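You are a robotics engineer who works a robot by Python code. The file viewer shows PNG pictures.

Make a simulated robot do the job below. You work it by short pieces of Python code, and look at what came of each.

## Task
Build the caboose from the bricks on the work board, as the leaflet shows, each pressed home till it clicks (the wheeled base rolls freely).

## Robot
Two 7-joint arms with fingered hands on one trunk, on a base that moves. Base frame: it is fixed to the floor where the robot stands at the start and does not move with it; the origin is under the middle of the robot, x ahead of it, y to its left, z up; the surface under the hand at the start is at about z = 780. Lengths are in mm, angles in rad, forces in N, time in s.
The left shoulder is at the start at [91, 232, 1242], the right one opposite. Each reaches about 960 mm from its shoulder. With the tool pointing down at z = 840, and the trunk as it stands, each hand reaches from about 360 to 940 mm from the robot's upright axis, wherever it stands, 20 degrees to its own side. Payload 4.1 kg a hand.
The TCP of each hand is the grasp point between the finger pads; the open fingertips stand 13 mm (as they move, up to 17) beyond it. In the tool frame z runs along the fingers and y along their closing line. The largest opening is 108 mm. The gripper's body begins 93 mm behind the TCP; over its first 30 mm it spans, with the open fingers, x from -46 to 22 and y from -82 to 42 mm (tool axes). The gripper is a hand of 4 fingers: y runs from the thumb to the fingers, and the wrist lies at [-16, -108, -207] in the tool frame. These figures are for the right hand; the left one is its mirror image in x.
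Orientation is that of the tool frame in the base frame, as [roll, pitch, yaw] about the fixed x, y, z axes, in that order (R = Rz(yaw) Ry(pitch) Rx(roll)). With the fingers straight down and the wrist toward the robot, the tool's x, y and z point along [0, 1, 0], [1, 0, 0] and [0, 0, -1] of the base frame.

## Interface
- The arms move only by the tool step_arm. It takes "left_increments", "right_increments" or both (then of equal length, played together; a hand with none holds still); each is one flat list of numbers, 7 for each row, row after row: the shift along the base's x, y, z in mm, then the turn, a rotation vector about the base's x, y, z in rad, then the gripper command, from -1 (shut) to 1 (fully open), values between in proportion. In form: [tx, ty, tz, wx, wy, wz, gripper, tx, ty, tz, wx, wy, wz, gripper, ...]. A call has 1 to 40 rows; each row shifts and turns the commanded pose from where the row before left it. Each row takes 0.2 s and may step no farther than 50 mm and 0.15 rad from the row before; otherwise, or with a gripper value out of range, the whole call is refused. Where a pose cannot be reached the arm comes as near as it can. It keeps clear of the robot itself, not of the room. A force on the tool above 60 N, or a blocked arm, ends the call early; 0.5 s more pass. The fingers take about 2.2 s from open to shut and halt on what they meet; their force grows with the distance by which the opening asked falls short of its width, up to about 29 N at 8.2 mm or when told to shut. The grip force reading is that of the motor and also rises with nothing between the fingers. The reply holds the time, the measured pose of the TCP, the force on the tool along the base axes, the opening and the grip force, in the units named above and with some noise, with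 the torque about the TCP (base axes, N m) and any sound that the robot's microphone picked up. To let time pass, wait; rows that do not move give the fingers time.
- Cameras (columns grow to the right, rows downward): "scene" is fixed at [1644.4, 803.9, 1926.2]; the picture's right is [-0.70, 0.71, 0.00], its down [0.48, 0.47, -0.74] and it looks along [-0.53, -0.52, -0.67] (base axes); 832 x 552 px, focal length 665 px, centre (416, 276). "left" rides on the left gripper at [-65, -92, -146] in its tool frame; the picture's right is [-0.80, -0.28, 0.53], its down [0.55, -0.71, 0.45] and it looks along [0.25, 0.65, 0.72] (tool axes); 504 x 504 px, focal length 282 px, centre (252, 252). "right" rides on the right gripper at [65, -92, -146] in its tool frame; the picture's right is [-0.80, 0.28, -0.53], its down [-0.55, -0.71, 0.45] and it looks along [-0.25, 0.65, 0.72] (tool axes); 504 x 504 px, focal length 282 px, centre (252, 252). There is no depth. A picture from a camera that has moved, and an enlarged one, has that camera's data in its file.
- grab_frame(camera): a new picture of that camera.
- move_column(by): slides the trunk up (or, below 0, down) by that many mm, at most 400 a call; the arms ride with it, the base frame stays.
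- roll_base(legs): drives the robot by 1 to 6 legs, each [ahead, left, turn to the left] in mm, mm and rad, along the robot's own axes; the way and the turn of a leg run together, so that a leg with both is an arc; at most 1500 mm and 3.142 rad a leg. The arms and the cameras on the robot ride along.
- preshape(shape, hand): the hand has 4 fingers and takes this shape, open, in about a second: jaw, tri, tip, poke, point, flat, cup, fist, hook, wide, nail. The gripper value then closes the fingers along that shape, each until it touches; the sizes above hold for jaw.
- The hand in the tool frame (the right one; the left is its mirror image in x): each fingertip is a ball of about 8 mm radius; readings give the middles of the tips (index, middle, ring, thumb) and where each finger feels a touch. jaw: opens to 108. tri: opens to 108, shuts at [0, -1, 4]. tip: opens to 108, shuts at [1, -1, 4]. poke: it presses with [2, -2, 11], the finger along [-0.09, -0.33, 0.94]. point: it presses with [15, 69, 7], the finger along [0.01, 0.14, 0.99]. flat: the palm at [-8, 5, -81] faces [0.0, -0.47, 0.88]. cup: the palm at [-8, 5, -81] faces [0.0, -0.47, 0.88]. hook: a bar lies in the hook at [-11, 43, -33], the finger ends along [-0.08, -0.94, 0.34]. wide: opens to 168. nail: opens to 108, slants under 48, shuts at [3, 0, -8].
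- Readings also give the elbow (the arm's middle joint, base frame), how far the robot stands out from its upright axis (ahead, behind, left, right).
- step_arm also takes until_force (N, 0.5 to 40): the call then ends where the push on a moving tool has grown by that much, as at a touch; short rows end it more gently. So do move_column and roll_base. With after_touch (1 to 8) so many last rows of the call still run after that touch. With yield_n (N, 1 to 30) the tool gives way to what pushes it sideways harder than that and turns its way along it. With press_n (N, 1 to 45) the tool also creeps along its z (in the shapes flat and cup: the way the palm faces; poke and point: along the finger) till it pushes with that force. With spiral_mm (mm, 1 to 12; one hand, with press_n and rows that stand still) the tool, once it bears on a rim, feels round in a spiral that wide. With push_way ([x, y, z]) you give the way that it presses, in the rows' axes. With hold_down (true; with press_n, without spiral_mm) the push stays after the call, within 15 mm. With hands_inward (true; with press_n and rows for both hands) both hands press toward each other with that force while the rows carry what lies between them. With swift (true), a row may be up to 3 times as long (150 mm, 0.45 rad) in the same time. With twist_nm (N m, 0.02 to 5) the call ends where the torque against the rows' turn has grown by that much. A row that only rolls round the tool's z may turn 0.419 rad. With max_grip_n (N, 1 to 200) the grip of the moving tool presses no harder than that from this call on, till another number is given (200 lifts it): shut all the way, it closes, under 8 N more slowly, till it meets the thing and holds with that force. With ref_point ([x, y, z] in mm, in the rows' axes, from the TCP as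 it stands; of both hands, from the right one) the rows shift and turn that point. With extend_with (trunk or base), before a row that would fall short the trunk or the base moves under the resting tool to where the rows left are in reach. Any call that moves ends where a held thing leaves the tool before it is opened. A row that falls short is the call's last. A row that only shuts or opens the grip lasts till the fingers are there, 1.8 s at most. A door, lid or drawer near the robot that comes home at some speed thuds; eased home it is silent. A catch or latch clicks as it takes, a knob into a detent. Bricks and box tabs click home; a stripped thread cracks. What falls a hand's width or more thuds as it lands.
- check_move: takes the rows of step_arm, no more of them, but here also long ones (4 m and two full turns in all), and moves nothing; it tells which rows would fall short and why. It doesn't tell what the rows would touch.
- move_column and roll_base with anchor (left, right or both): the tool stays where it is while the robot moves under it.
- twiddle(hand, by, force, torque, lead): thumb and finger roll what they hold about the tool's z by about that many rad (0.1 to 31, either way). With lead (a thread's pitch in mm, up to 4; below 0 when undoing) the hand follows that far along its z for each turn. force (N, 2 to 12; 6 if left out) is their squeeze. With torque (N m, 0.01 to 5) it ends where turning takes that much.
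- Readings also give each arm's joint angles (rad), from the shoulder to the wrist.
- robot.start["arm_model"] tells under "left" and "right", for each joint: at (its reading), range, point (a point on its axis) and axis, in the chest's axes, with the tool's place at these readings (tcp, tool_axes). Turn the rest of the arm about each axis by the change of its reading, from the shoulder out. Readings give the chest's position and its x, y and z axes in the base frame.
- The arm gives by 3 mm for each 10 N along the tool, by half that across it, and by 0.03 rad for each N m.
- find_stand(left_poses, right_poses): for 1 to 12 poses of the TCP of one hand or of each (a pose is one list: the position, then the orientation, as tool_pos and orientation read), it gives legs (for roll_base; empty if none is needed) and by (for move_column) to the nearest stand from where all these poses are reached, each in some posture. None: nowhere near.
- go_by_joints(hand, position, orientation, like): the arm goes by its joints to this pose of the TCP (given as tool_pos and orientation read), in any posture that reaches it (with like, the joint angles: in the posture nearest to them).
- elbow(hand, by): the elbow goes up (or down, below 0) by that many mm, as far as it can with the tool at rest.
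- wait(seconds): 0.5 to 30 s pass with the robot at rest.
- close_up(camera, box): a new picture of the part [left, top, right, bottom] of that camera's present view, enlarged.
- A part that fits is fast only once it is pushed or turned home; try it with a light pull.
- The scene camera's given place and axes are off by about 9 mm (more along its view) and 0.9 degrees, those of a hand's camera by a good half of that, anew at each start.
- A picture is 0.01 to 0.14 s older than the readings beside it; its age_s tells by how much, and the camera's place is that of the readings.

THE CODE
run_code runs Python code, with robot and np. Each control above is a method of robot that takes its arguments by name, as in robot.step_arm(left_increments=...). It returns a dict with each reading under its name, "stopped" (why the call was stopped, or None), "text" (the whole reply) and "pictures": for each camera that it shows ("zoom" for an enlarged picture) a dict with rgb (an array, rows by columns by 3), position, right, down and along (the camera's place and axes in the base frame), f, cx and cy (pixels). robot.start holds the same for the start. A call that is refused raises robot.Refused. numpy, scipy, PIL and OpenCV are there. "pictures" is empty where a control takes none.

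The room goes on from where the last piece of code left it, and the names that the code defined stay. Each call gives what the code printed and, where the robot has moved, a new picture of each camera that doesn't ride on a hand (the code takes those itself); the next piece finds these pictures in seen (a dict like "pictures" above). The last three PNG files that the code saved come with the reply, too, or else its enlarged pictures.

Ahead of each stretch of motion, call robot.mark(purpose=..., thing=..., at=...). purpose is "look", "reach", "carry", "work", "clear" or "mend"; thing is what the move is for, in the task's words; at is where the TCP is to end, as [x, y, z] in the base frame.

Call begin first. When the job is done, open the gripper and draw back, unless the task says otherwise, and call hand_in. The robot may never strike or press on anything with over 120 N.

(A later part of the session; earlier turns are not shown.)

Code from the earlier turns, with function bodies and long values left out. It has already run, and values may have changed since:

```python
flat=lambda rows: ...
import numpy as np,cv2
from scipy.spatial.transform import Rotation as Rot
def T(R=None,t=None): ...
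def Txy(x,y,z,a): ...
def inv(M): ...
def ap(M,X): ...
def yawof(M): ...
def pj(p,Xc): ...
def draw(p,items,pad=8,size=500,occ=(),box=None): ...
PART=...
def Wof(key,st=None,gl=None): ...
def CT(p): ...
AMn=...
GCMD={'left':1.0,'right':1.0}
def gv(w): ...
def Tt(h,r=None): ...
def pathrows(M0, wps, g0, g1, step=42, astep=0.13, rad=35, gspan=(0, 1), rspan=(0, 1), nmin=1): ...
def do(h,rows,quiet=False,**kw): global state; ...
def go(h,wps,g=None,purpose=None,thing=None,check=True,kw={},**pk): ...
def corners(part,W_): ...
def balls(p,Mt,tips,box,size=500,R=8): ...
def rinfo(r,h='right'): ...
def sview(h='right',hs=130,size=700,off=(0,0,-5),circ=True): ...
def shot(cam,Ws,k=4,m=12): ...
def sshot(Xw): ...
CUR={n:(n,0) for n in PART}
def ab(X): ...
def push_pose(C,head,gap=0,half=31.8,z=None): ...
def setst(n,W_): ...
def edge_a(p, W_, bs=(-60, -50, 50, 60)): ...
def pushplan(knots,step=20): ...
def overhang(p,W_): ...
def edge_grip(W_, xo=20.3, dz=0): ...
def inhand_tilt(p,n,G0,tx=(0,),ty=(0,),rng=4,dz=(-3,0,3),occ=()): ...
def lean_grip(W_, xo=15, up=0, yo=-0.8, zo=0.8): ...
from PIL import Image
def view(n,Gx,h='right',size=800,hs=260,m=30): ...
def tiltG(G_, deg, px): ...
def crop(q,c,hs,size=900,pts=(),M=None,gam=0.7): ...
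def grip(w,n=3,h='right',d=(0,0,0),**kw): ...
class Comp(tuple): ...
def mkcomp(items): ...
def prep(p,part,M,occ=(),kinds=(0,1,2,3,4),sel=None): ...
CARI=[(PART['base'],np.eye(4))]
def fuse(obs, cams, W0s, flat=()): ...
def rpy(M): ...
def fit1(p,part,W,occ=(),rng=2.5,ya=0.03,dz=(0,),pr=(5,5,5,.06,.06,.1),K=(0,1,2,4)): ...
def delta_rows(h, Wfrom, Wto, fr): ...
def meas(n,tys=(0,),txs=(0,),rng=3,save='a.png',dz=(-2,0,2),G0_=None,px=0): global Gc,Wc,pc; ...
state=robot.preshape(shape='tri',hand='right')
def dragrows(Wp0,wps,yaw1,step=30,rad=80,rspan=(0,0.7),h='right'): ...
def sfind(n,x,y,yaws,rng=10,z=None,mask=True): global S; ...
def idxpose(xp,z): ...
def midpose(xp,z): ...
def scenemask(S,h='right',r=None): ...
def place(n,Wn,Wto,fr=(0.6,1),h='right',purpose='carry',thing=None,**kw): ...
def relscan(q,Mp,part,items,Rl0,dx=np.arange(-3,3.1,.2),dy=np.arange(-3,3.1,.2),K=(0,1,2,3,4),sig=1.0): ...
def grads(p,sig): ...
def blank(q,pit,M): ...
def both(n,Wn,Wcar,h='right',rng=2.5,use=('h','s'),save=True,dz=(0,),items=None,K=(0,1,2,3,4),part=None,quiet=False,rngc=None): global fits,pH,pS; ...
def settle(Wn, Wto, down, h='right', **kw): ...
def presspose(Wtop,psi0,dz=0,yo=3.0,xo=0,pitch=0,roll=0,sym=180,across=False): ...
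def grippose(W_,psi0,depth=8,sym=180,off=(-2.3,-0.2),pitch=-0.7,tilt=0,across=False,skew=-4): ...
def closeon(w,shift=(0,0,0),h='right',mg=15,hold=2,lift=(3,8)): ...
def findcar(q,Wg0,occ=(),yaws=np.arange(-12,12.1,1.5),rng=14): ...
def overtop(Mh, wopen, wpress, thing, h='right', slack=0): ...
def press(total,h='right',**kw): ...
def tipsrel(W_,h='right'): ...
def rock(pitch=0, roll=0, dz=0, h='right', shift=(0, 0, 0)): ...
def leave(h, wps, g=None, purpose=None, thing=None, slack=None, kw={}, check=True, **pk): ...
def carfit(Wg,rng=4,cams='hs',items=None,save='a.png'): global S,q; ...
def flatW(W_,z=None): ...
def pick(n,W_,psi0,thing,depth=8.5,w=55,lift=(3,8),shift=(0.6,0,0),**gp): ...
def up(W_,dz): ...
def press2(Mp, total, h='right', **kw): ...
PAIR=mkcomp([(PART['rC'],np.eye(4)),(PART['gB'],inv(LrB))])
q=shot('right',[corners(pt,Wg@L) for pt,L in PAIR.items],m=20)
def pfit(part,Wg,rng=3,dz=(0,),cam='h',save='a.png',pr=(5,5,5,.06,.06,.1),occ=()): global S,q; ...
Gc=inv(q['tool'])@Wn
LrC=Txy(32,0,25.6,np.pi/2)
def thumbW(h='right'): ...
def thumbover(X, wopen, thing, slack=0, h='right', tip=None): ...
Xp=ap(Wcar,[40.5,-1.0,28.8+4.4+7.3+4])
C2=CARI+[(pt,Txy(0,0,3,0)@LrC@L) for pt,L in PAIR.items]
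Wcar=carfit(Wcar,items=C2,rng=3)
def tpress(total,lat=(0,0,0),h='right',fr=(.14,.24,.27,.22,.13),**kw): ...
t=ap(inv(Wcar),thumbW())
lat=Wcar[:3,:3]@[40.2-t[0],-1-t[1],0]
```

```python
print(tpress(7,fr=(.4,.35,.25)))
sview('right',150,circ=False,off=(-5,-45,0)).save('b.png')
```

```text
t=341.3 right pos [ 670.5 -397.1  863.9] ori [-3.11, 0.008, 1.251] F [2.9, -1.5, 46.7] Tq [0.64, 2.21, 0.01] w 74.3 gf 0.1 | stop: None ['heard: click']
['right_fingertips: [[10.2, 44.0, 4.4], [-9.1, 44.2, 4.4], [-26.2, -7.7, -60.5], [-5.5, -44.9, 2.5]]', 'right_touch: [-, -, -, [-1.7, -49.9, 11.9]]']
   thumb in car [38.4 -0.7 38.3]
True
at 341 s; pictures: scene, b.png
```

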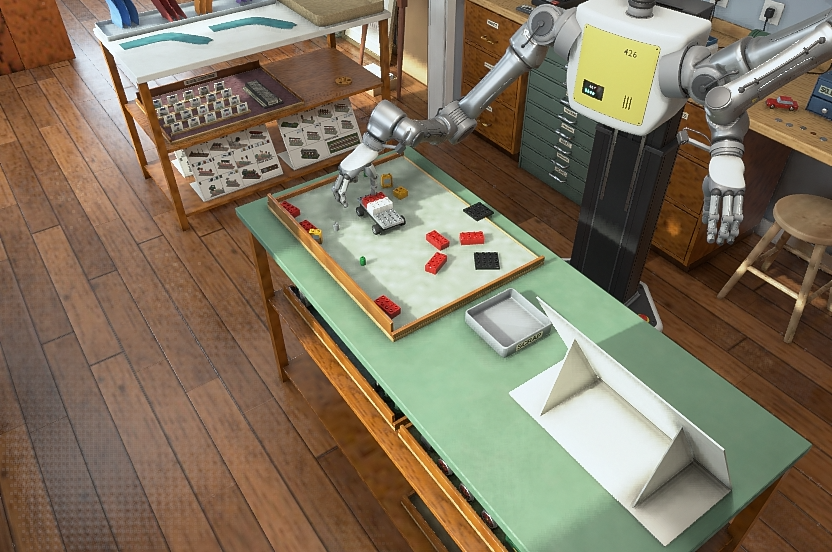

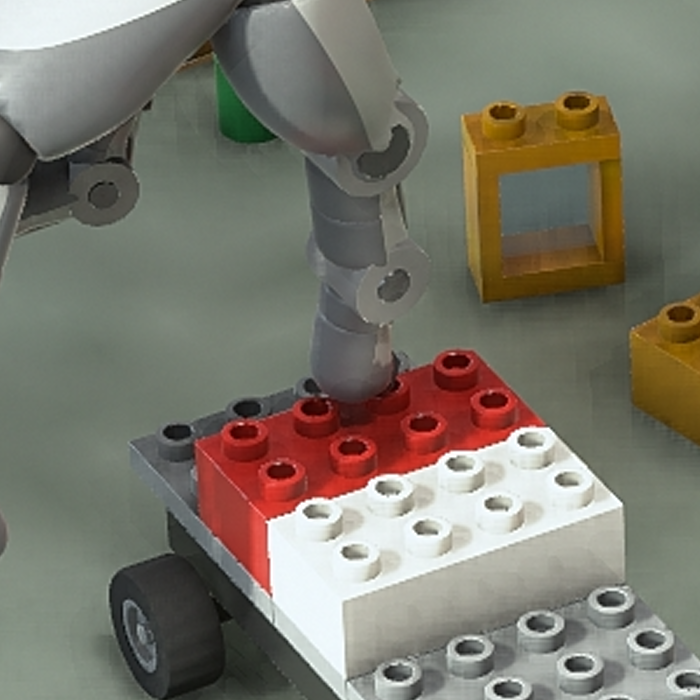

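```python
CARI+= [(pt,LrC@L) for pt,L in PAIR.items[::-1]]
print([(p_,np.round(L[:3,3],1).tolist()) for p_,L in CARI])
for n in ('rF','rE','rH','rD','rG','wA','wB','yel','kB','kA','rp','cG','cA','cB'):
    W=Wof(CUR[n]);print(n,np.round(W[:3,3],1),round(np.degrees(yawof(W)),1))
WrF=Wof(CUR['rF'])
M0=Tt('right').copy();M0[2,3]=838.5;P0=M0[:3,3]
for psi in(83,-97):
    Mh=up(grippose(WrF,psi),26)
    rows=pathrows(M0,[[P0[0],P0[1],895],[Mh[0,3],Mh[1,3]-30,880],Mh],GCMD['right'],gv(77),rad=14,rspan=(0.17,0.92))
    print(psi,len(rows),robot.check_move(right_increments=flat(rows))['text'])
print(state['right_joint angles'],AMn['right']['rg'])
```

```text
[((8, 4, 12), [0.0, 0.0, 0.0]), ((4, 4, 6.4), [-48.0, 0.0, 6.4]), ((4, 2, 6.4), [0.0, 0.0, 6.4]), ((4, 2, 19.2), [0.0, 0.0, 25.6]), ((4, 4, 6.4), [48.0, -0.0, 6.4]), ((4, 2, 19.2), [32.0, 0.0, 25.6])]
rF [ 600.7 -162.   810.6] -97.4
rE [672.6 -99.7 810.6] -165.4
rH [ 528.8 -101.5  810.6] 139.6
rD [874.3 -72.3 810.6] -92.3
rG [ 796.8 -565.1  810.6] 93.3
wA [ 506.6 -460.   829.8] 148.4
wB [ 828.  -400.8  829.8] 129.5
yel [ 512.8 -394.8  810.6] 177.9
kB [567.8 -15.8 797.8] 44.9
kA [ 414.2 -175.6  797.8] -8.9
rp [ 805.  -466.3  797.8] -94.6
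cG [ 752.7 -405.4  810.6] -4.8
cA [ 511.4 -549.3  810.6] -20.2
cB [ 800.3 -242.4  810.6] 9.9
83 20 every row is in reach
right fingertips at the last pose, as now bent (base frame): [[596.0, -118.0, 832.0], [614.0, -122.0, 831.0], [620.0, -180.0, 893.0], [592.0, -207.0, 828.0]]
-97 17 right hand would fall short: row 13, 14, 15 (row 13: the arm would meet the robot's body; short by 21.0 mm and 0.122 rad; another posture of the arm reaches the last pose; with extend_with the robot looks for a place from which the rows are in reach)
right fingertips at the last pose, as now bent (base frame): [[602.0, -209.0, 832.0], [583.0, -206.0, 831.0], [577.0, -147.0, 893.0], [605.0, -120.0, 828.0]]
[0.429, 0.517, -0.138, 1.719, 0.255, -1.532, 0.59] [[-1.15  2.97]
 [-0.4   2.57]
 [-2.57  2.57]
 [ 0.03  2.51]
 [-2.86  2.86]
 [-2.01  2.01]
 [-3.    3.  ]]
at 341 s; pictures: scene
```

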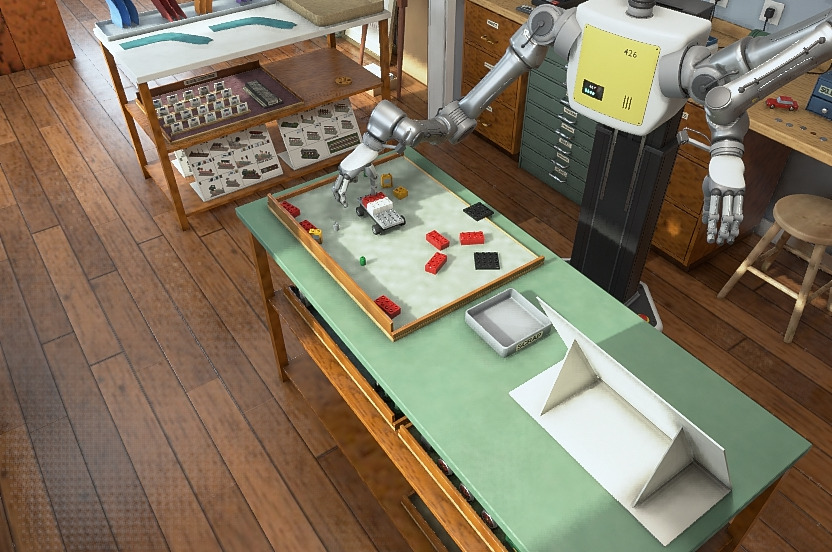

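```python
Mh=up(grippose(WrF,83),26);P0=Tt('right')[:3,3]
r=leave('right',[[P0[0],P0[1],897],[Mh[0,3]+3,Mh[1,3]-25,884],Mh],gv(77),'reach','red 2x4 brick',slack=P0[2]-838.5,rad=14,rspan=(0.17,0.92))
meas('rF',G0_=inv(Tt('right'))@WrF,rng=4)
```

```text
t=345.9 right pos [ 597.7 -163.5  832.2] ori [3.085, 0.002, 2.932] F [-0.6, -0.1, 0.2] Tq [-0.04, 0.04, -0.01] w 77.8 gf 0.0 | stop: None []
   err [-0.73 -2.12 -0.23] [ 43.05 -10.95 -11.07] rows 20
rF in tool [-3.04 -0.9  21.86] world [ 600.64 -164.05  811.26] rpy deg [ -0.14   0.11 -97.19] n 410 inl 0.94
tips in part [[-46.9, -9.3, 19.7], [-44.7, 8.8, 19.3], [46.1, -1.2, 16.4]]
at 346 s; pictures: scene, a.png
```

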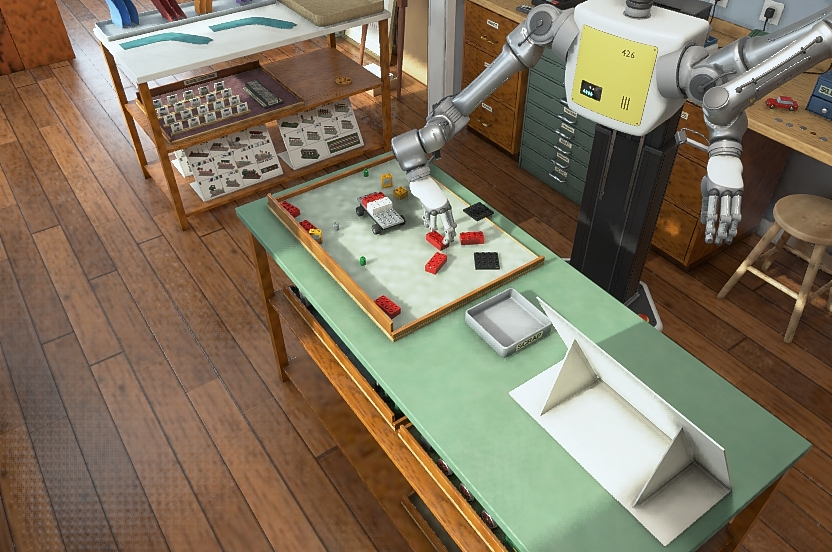

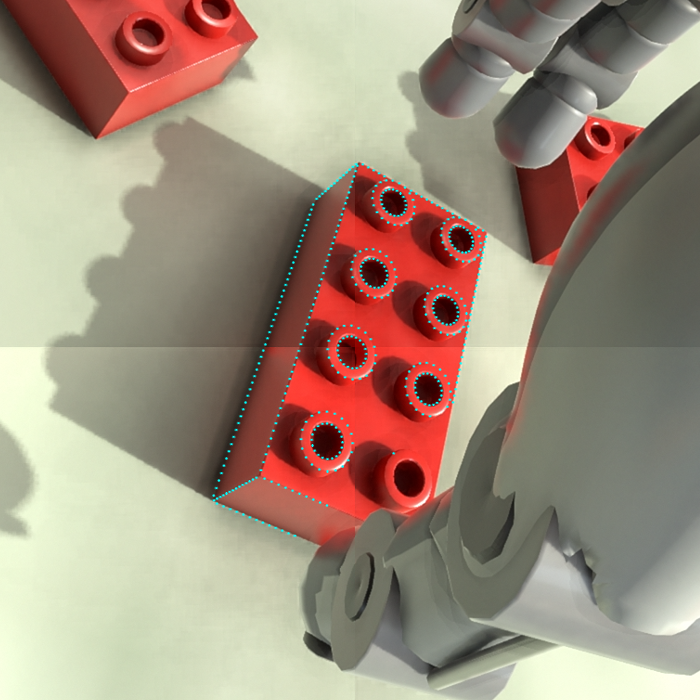

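```python
G=pick('rF',flatW(Wc,810.9),83,'red 2x4 brick',depth=9)
C2=CARI
S=sshot(Wcar[:3,3]+[0,0,20]);scenemask(S)
f=fit1(S,mkcomp(CARI),Wcar,rng=5,pr=(4,4,1,.01,.01,.06));W2=CT(S)@f['M'];print(f['n'],round(f['inl'],2),np.round(W2[:3,3],1),rpy(W2));draw(S,[(mkcomp(CARI),f['M'])],pad=10,size=750).save('b.png')
```

```text
t=347.4 right pos [ 598.1 -163.3  807.6] ori [3.126, -0.001, 2.949] F [-0.4, -0.8, 0.1] Tq [0.01, 0.02, -0.02] w 77.8 gf 0.0 | stop: None []
   err [-0.31  0.16  1.9 ] [3.5  0.33 2.7 ] rows 3
   tips [[-47.2, -9.6, -7.3], [-45.3, 8.5, -7.7], [45.7, 0.1, -6.9]]
t=349.5 right pos [ 598.7 -162.9  818.2] ori [3.126, 0.001, 2.947] F [0.2, -0.4, -0.7] Tq [0.01, 0.0, 0.0] w 58.0 gf 10.2 | stop: None []
['right_fingertips: [[9.6, 36.6, 4.0], [-8.7, 36.4, 4.5], [-26.5, -5.0, -70.2], [-4.2, -38.2, 3.1]]', 'right_touch: [[8.6, 30.0, 4.2], [-8.6, 31.4, 5.1], -, [-2.1, -32.9, 2.8]]']
rF in tool [-2.21 -1.66 -4.62] world [ 599.79 -164.66  823.19] rpy deg [  0.9   -0.16 -97.84] n 249 inl 0.91
tips in part [[-39.0, -9.7, -7.7], [-37.8, 8.5, -8.5], [36.4, -0.2, -8.4]]
2156 0.62 [ 636.  -351.   823.5] [  -0.03   -0.04 -104.97]
at 349 s; pictures: scene, a.png, b.png
```

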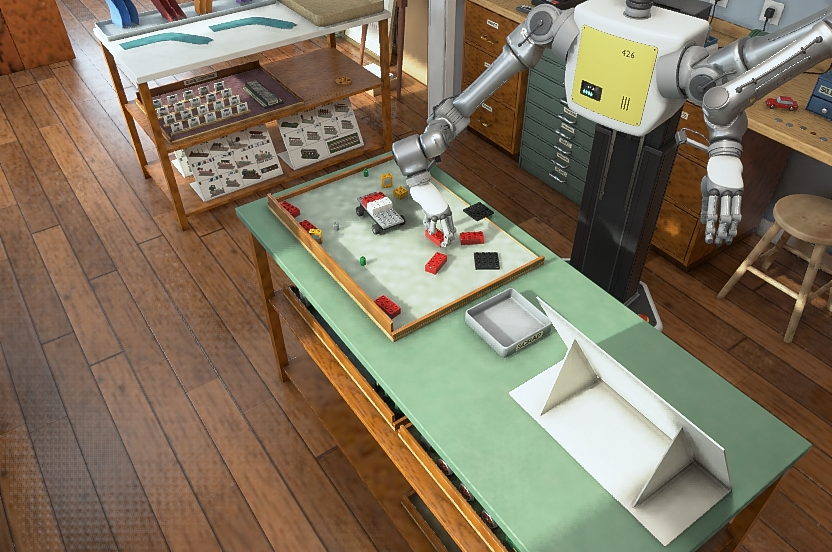

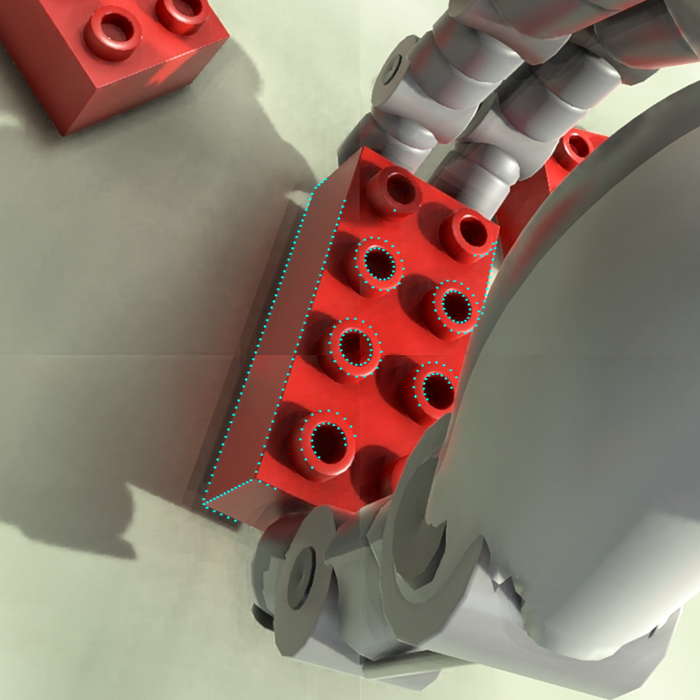

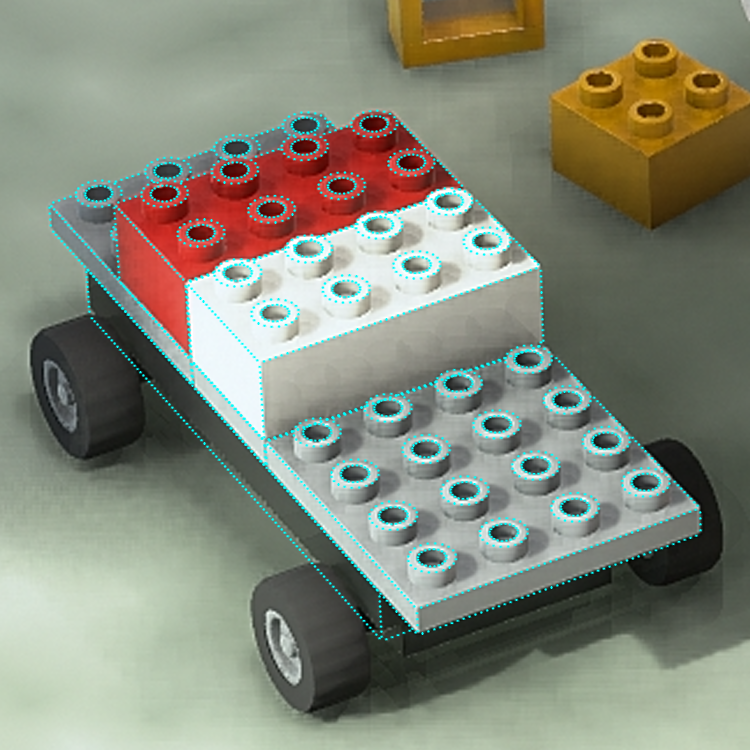

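```python
def normG(G_):
    return G_@Txy(0,0,0,np.pi) if G_[1,0]<0 else G_
Gc=normG(Gc);Wcar=Txy(636,-351,823.8,np.radians(-105))
L=Txy(-32,0,25.6,np.pi/2)
Wh=Wcar@Txy(-4.5,0,14,0)@L;M1=Wh@inv(Gc);P0=Tt('right')[:3,3]
r=go('right',[[P0[0]+6,P0[1]-20,862],[M1[0,3]+2,M1[1,3]+30,866],M1],None,'carry','red 2x4 brick',rad=25,rspan=(0.1,0.9))
Wn,Wcar,Rl,Cs=both('rF',Tt('right')@Gc,Wcar,rngc=4,rng=4,dz=(-2,0,2))
```

```text
t=353.8 right pos [ 645.2 -313.9  858.4] ori [3.124, -0.019, 1.252] F [-0.4, 0.3, 0.2] Tq [-0.01, 0.02, 0.0] w 58.0 gf 10.1 | stop: None []
   err [-2.62  0.22 -0.45] [ 2.77 -0.59  0.02] rows 19
h part n 299 inl 0.98 d [ 2.1  0.1 -2. ] [ 1.2 -0.6  0.3]
h car  n 718 inl 0.89 d [ 0.7 -1.1 -0.5] [ 0.2 -0.2 -0.1]
s part n 481 inl 0.57 d [ 1.1 -2.7 -4. ] [ 2.5 -0.   0. ]
s car  n 963 inl 0.55 d [ 1.  -0.5 -1. ] [-0.  -0.1  0.1]
part in car [-36.89   0.34  38.24] +- [0.21 0.18 0.26] rpy [ 1.75 -0.3  90.31] cost 2.0 car [ 635.1 -351.3  823.7] -105.04
at 354 s; pictures: scene, a.png
```

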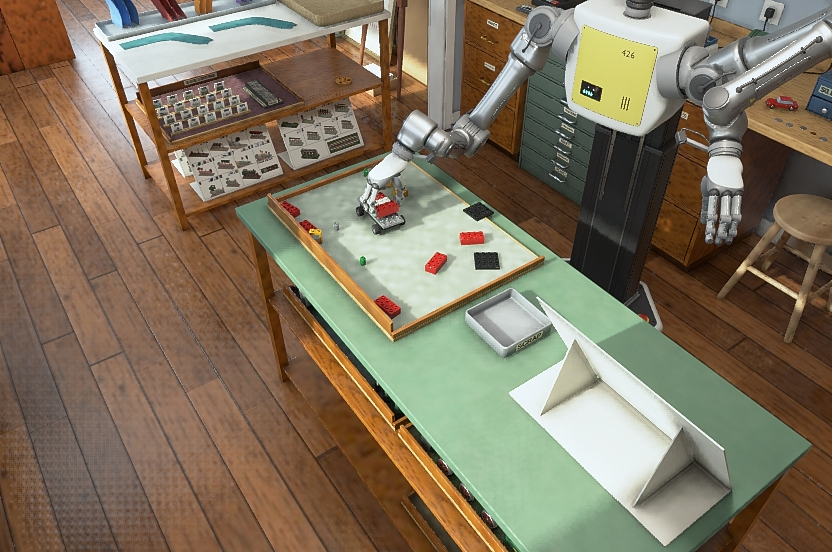

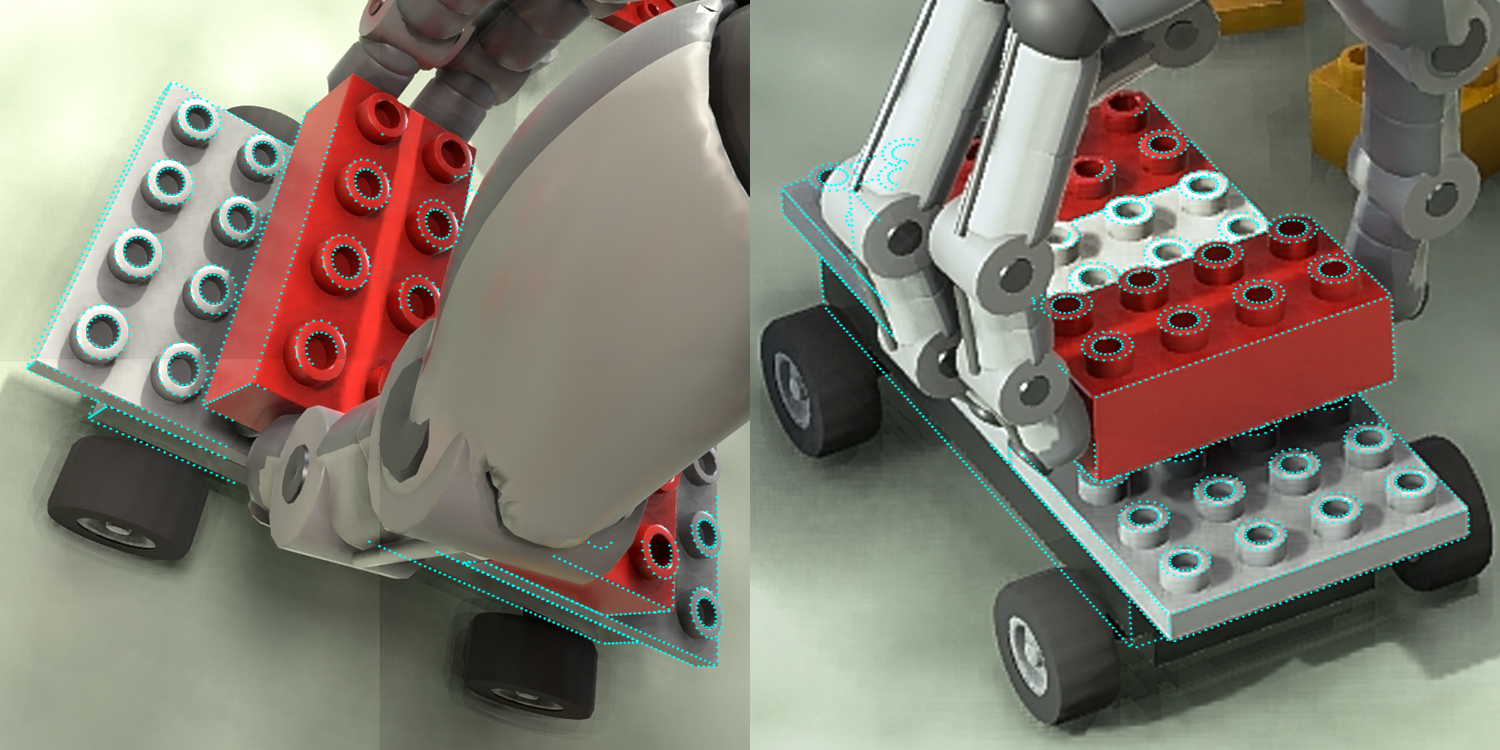

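```python
Wn=place('rF',Wn,Wcar@Txy(-0.8,0,4.4+2,0)@L,fr=(0.5,0.85,1))
Wn,Wcar,Rl,Cs=both('rF',Wn,Wcar,rng=3.5,dz=(-2,0,2))
```

```text
t=355.0 right pos [ 646.  -317.5  852.4] ori [3.133, 0.015, 1.244] F [0.8, 0.2, 0.8] Tq [-0.01, 0.03, -0.01] w 58.0 gf 9.5 | stop: None []
['right_fingertips: [[9.4, 36.1, 4.6], [-9.2, 36.3, 5.9], [-26.7, -3.9, -71.4], [-4.2, -38.2, 3.1]]', 'right_touch: [[9.5, 30.5, 3.9], [-9.4, 33.1, 4.1], -, [-3.2, -31.8, 3.7]]']
h part n 301 inl 0.98 d [-0.7 -1.1  0.5] [-1.6  0.2 -0.1]
h car  n 670 inl 0.8 d [0.3 0.6 1.4] [ 0.1 -0.5 -0. ]
s part n 490 inl 0.6 d [-2.4 -4.  -3.4] [-0.7  0.4 -0.3]
s car  n 948 inl 0.55 d [ 0.1  0.5 -0.7] [-0.1 -0.   0.1]
part in car [-32.8    0.73  31.93] +- [0.21 0.17 0.25] rpy [-1.34  0.5  89.68] cost 2.2 car [ 635.8 -351.4  823.8] -104.96
at 355 s; pictures: scene, a.png
```

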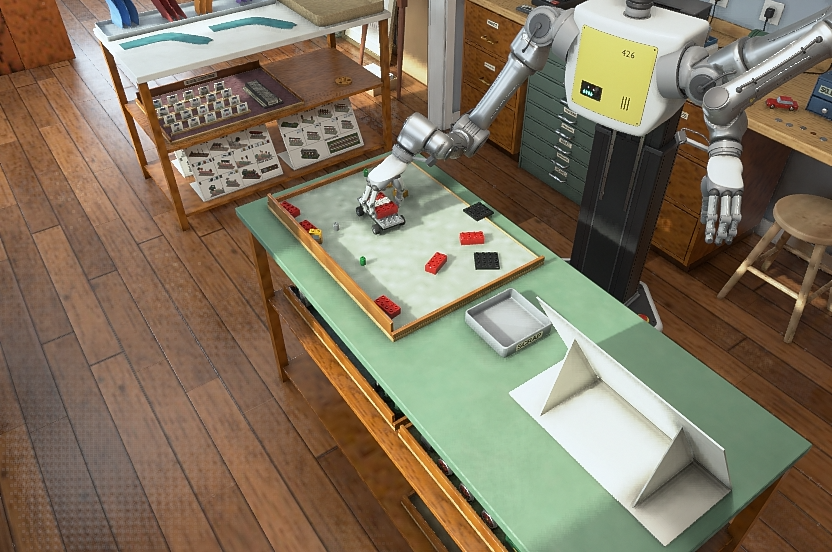

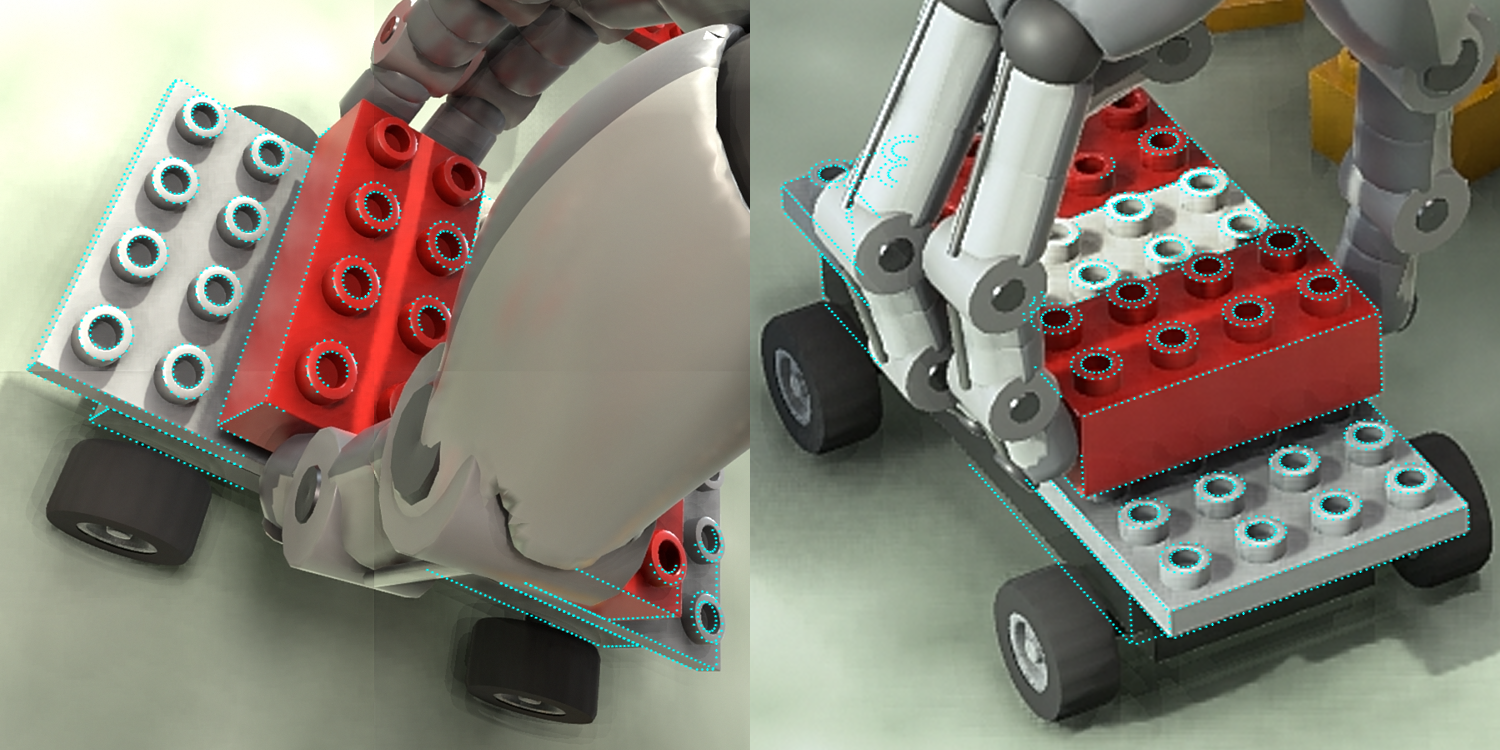

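```python
Wn=settle(Wn,Wcar@Txy(-0.1,-0.2,0,0)@L@T(Rot.from_rotvec([np.radians(-0.4),0,0]).as_matrix()),1.0)
Wn,Wcar,Rl,Cs=both('rF',Wn,Wcar,rng=3,dz=(-1.5,0,1.5))
```

```text
t=356.5 right pos [ 644.5 -318.   847.9] ori [3.118, -0.007, 1.254] F [0.5, 1.1, 6.7] Tq [-0.04, 0.0, 0.02] w 57.9 gf 10.3 | stop: None []
['right_fingertips: [[9.1, 36.2, 4.1], [-9.0, 37.0, 4.7], [-26.7, -3.9, -71.4], [-4.2, -38.2, 3.1]]', 'right_touch: [[9.5, 30.9, 4.3], [-9.2, 32.4, 4.0], -, [-3.7, -32.1, 3.0]]']
h part n 299 inl 0.98 d [0.1 0.3 1.9] [ 0.1  0.1 -0.2]
h car  n 684 inl 0.87 d [-0.4 -0.7  0.7] [ 0.2 -0.2 -0. ]
s part n 493 inl 0.6 d [-1.4 -2.5 -1.3] [ 0.9  0.6 -0.3]
s car  n 964 inl 0.55 d [-0.7 -0.3 -0.4] [-0.1  0.   0.1]
part in car [-31.81  -0.05  29.03] +- [0.2  0.17 0.24] rpy [ 0.22 -0.03 90.04] cost 1.2 car [ 635.5 -350.7  823.8] -104.9
at 356 s; pictures: scene, a.png
```

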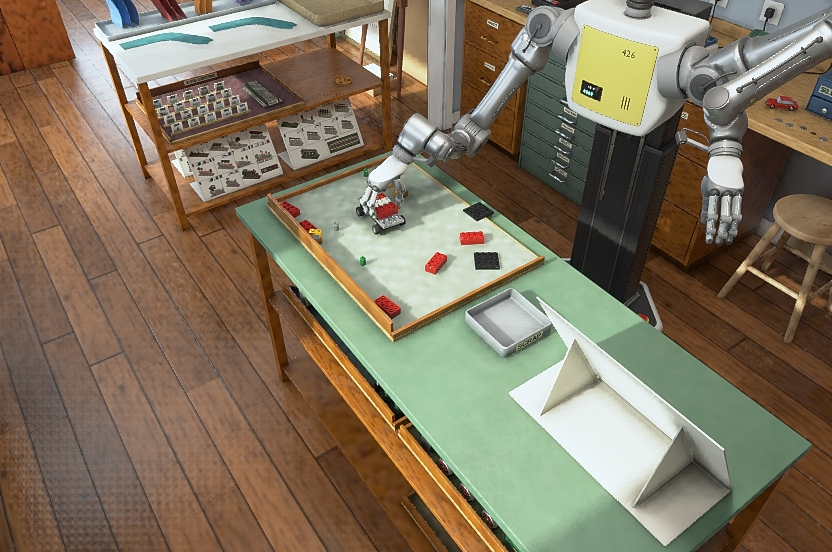

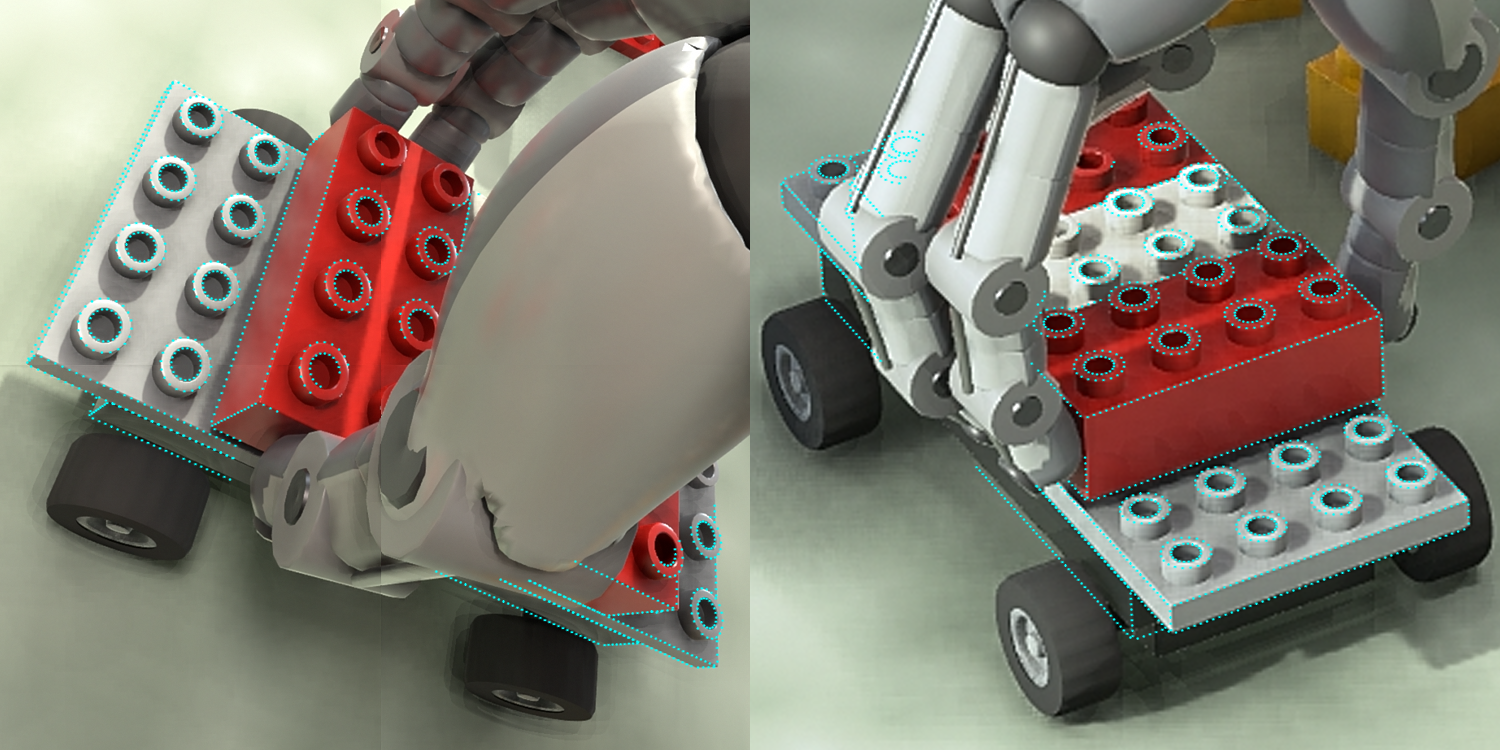

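```python
Xp=ap(Wcar,[-32,2.0,29+4.4+9.5+2.5])
r=thumbover(Xp,74,'red 2x4 brick',slack=2.5)
Wcar=carfit(Wcar,items=CARI+[(PART['rF'],Txy(0,0,3.2,0)@L)],rng=3)
print('thumb in car',np.round(ap(inv(Wcar),thumbW()),1))
```

```text
t=359.6 right pos [ 689.7 -330.3  872. ] ori [3.122, -0.008, 1.253] F [-0.4, 0.2, 0.3] Tq [0.01, -0.02, -0.03] w 73.5 gf 0.1 | stop: None []
['right_fingertips: [[10.1, 44.5, 3.8], [-8.5, 44.1, 4.9], [-26.2, -6.5, -60.8], [-5.4, -45.2, 3.0]]']
   thumb err [-0.5 -1.  -1.1]
h 1731 0.79 [ 634.3 -350.8  824.3] [   0.02    0.02 -104.77]
s 1870 0.59 [ 634.5 -352.6  822.3] [  -0.05   -0.08 -104.73]
thumb in car [-31.3   3.   43.8]
at 360 s; pictures: scene, a.png
```

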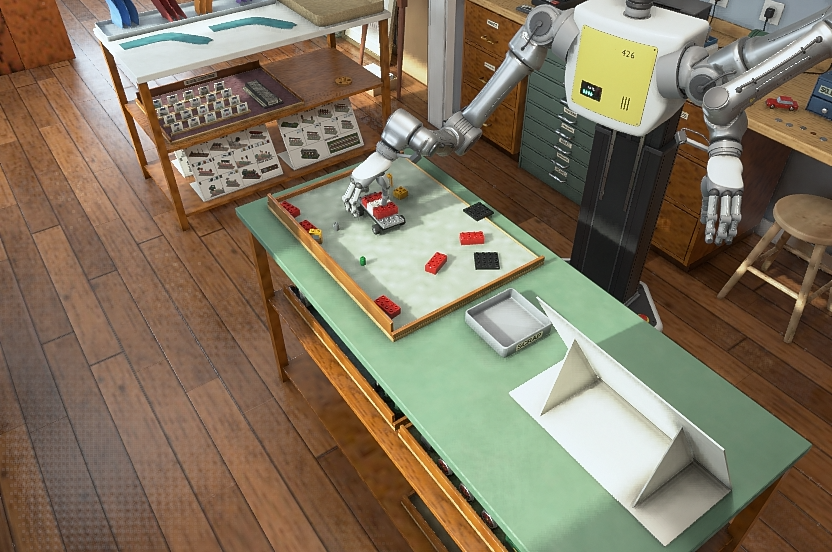

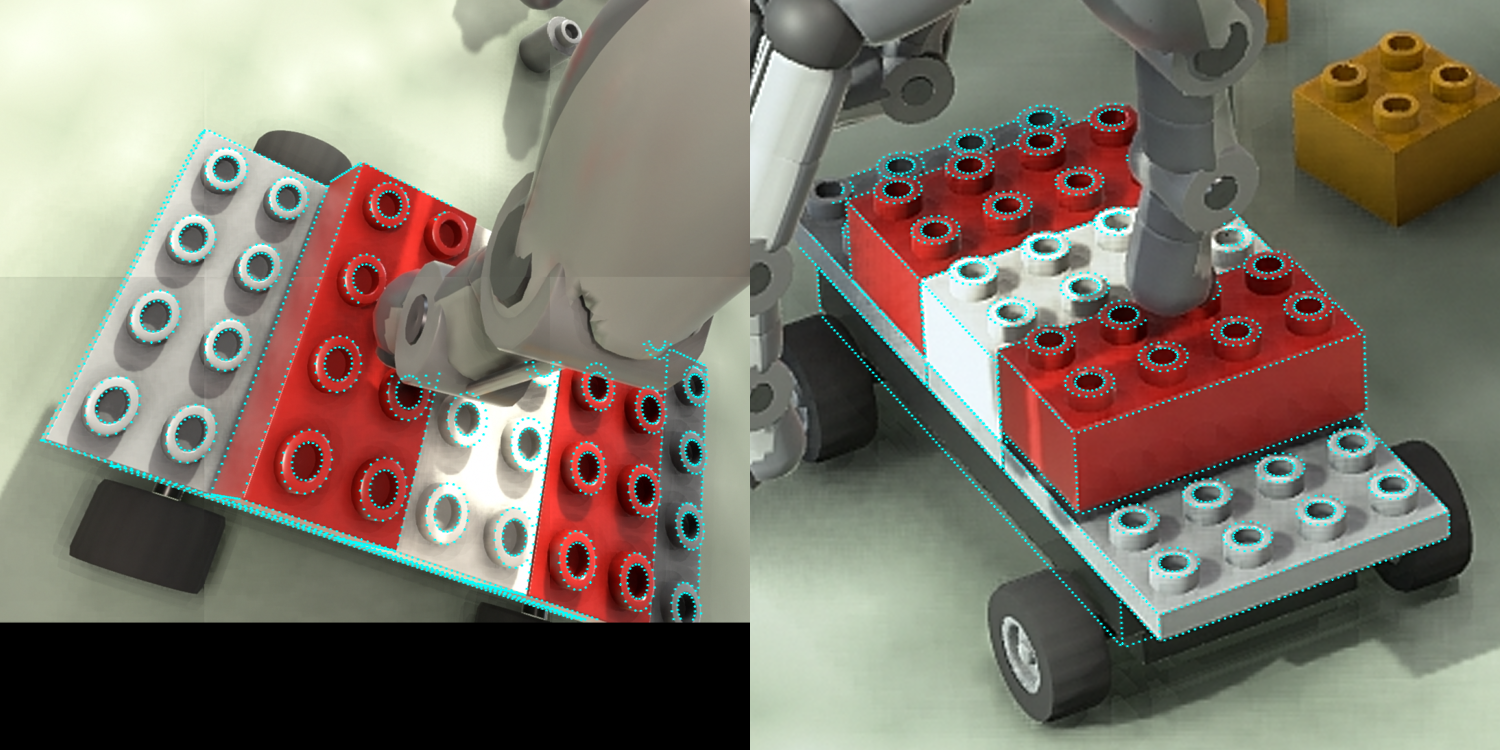

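```python
ZC=Tt('right')[2,3]
print(tpress(24));ZC-=24
sview('right',150,circ=False,off=(-5,-45,0)).save('b.png')
```

```text
t=361.1 right pos [ 690.8 -328.3  861.3] ori [-3.138, -0.006, 1.254] F [1.6, -1.4, 25.4] Tq [0.36, 1.2, 0.0] w 74.5 gf 0.0 | stop: None ['heard: click']
['right_fingertips: [[10.1, 44.5, 3.8], [-8.5, 44.1, 4.9], [-26.2, -6.5, -60.8], [-4.9, -45.7, 2.7]]', 'right_touch: [-, -, -, [-2.8, -50.8, 11.2]]']
   thumb in car [-34.    3.   34.4]
True
at 361 s; pictures: scene, b.png
```

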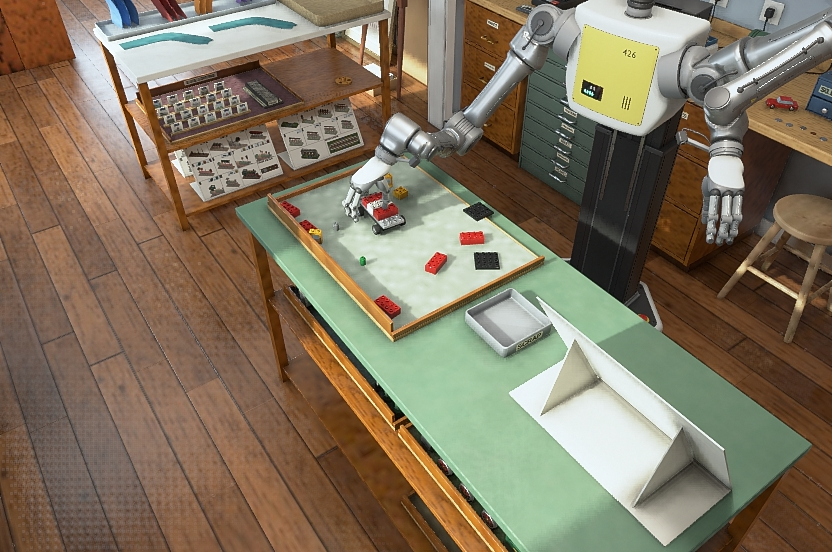

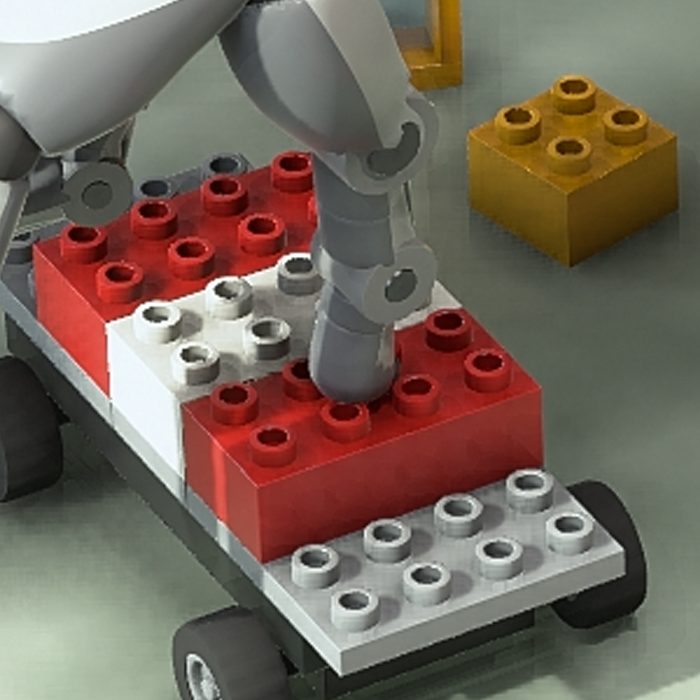

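```python
CARI.append((PART['rF'],L))
WwA=Wof(CUR['wA'])
GW=dict(across=True,skew=0,off=(-0.5,0.2))
Mh=up(grippose(WwA,58,depth=8,**GW),26);P0=Tt('right')[:3,3]
r=leave('right',[[P0[0],P0[1],890],[Mh[0,3]+20,Mh[1,3]+15,885],Mh],gv(36),'reach','window',slack=P0[2]-ZC,rad=14,rspan=(0.15,0.92),gspan=(0.25,0.85))
WA=pfit(PART['wA'],WwA,rng=4)
Image.fromarray(q['rgb']).save('b.png')
```

```text
t=365.2 right pos [ 505.7 -462.4  851.4] ori [3.104, 0.002, 2.588] F [0.2, -0.8, 0.6] Tq [-0.04, 0.0, 0.02] w 36.8 gf 0.0 | stop: None []
   err [-0.34 -2.41 -0.23] [ 20.55 -15.02  -2.14] rows 16
fit 177 0.93 [ 507.6 -460.   829.6] [ -0.37   0.27 147.75] tips [[9.7, -21.5, 18.6], [-9.5, -23.3, 18.8], [-2.2, 28.3, 17.4]]
at 365 s; pictures: scene, a.png, b.png
```

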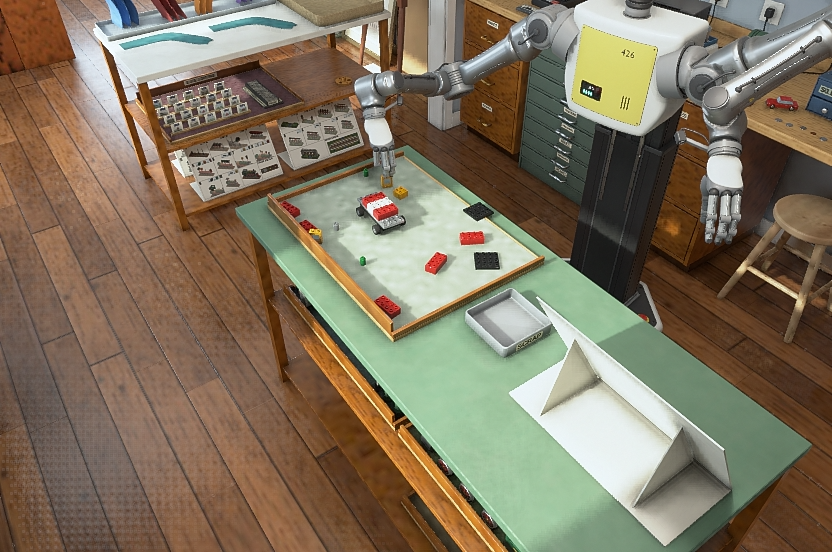

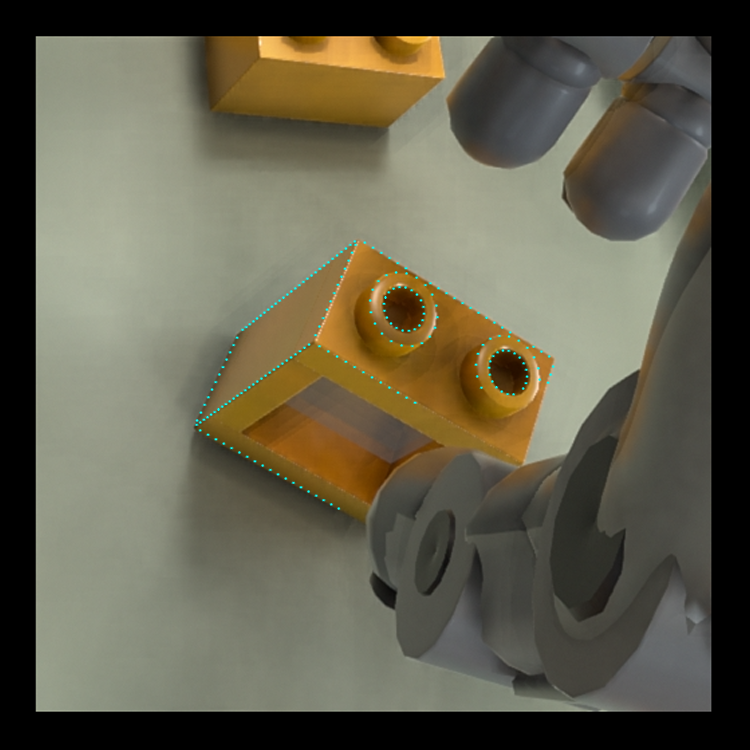

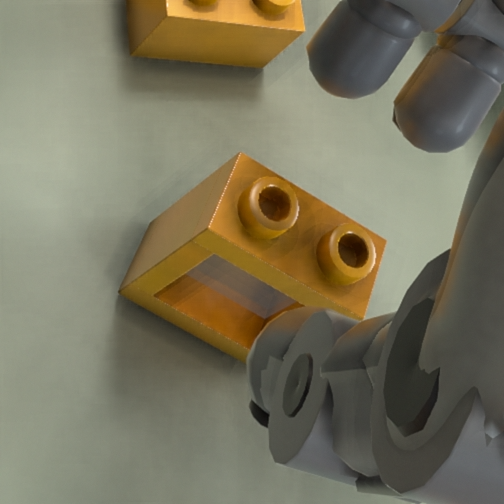

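```python
WA=flatW(WA,829.8)
Mg=grippose(WA,58,depth=7,**GW)
r=go('right',[Mg],gv(28),'reach','window',nmin=3,kw=dict(until_force=6))
print(tipsrel(WA))
WA2=pfit(PART['wA'],WA,rng=3)
```

```text
t=366.7 right pos [ 505.2 -458.5  825.8] ori [3.132, -0.001, 2.58] F [0.5, -1.1, -0.2] Tq [0.03, -0.02, -0.02] w 29.3 gf 0.1 | stop: None []
   err [-1.81  1.47 -0.8 ] [-1.69  2.25  1.23] rows 3
[[11.6, -19.0, -6.1], [-7.5, -18.0, -7.4], [2.5, 13.8, -4.7]]
fit 112 0.96 [ 506.9 -460.   830.6] [ -1.02   0.5  146.22] tips [[11.7, -19.0, -7.2], [-7.4, -18.4, -8.7], [1.6, 13.6, -5.3]]
at 367 s; pictures: scene, a.png
```

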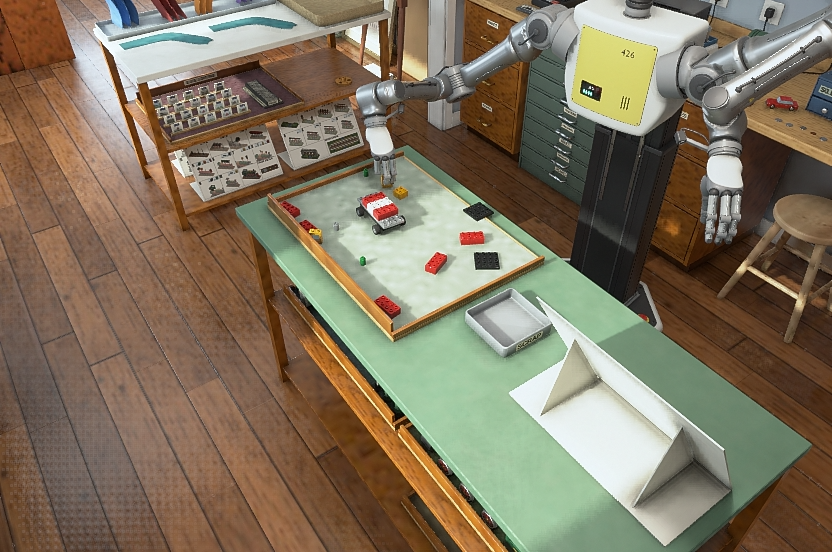

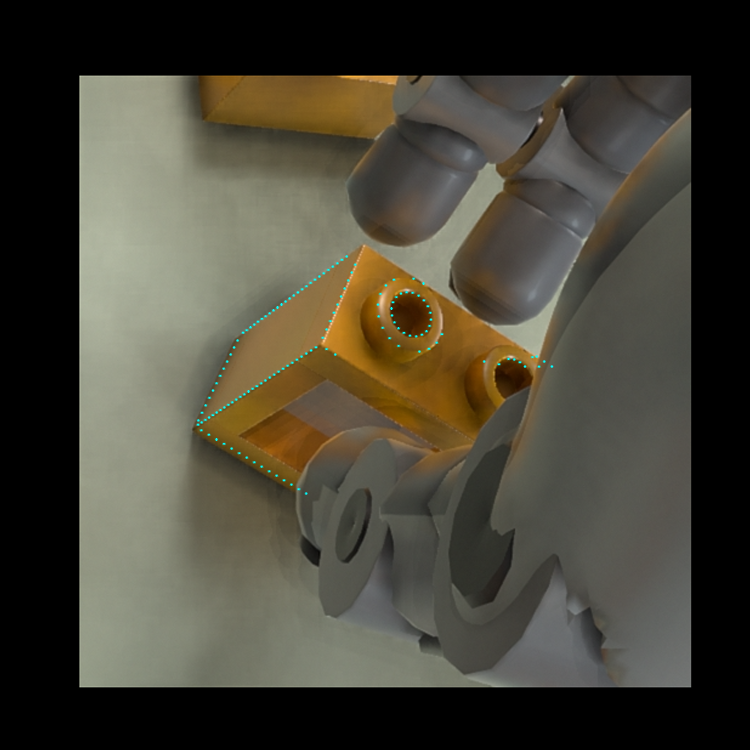

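```python
print(state['right_fingertips'],state['right_grip_width'],state.get('right_touch'))
q=shot('right',[corners(PART['wA'],WA)],m=40)
tp=[t for t in state['right_fingertips'] if t[2]>-30]
balls(q,q['tool'],tp,(*pj(q,ap(inv(CT(q))@WA,[0,0,-5])),260),size=750).save('a.png')
sview('right',110).save('b.png')
```

```text
[[8.8, 19.0, 2.3], [-10.3, 17.9, 3.6], [-26.9, -8.5, -60.7], [-0.3, -13.8, 0.6]] 29.3 None
at 367 s; pictures: a.png, b.png
```

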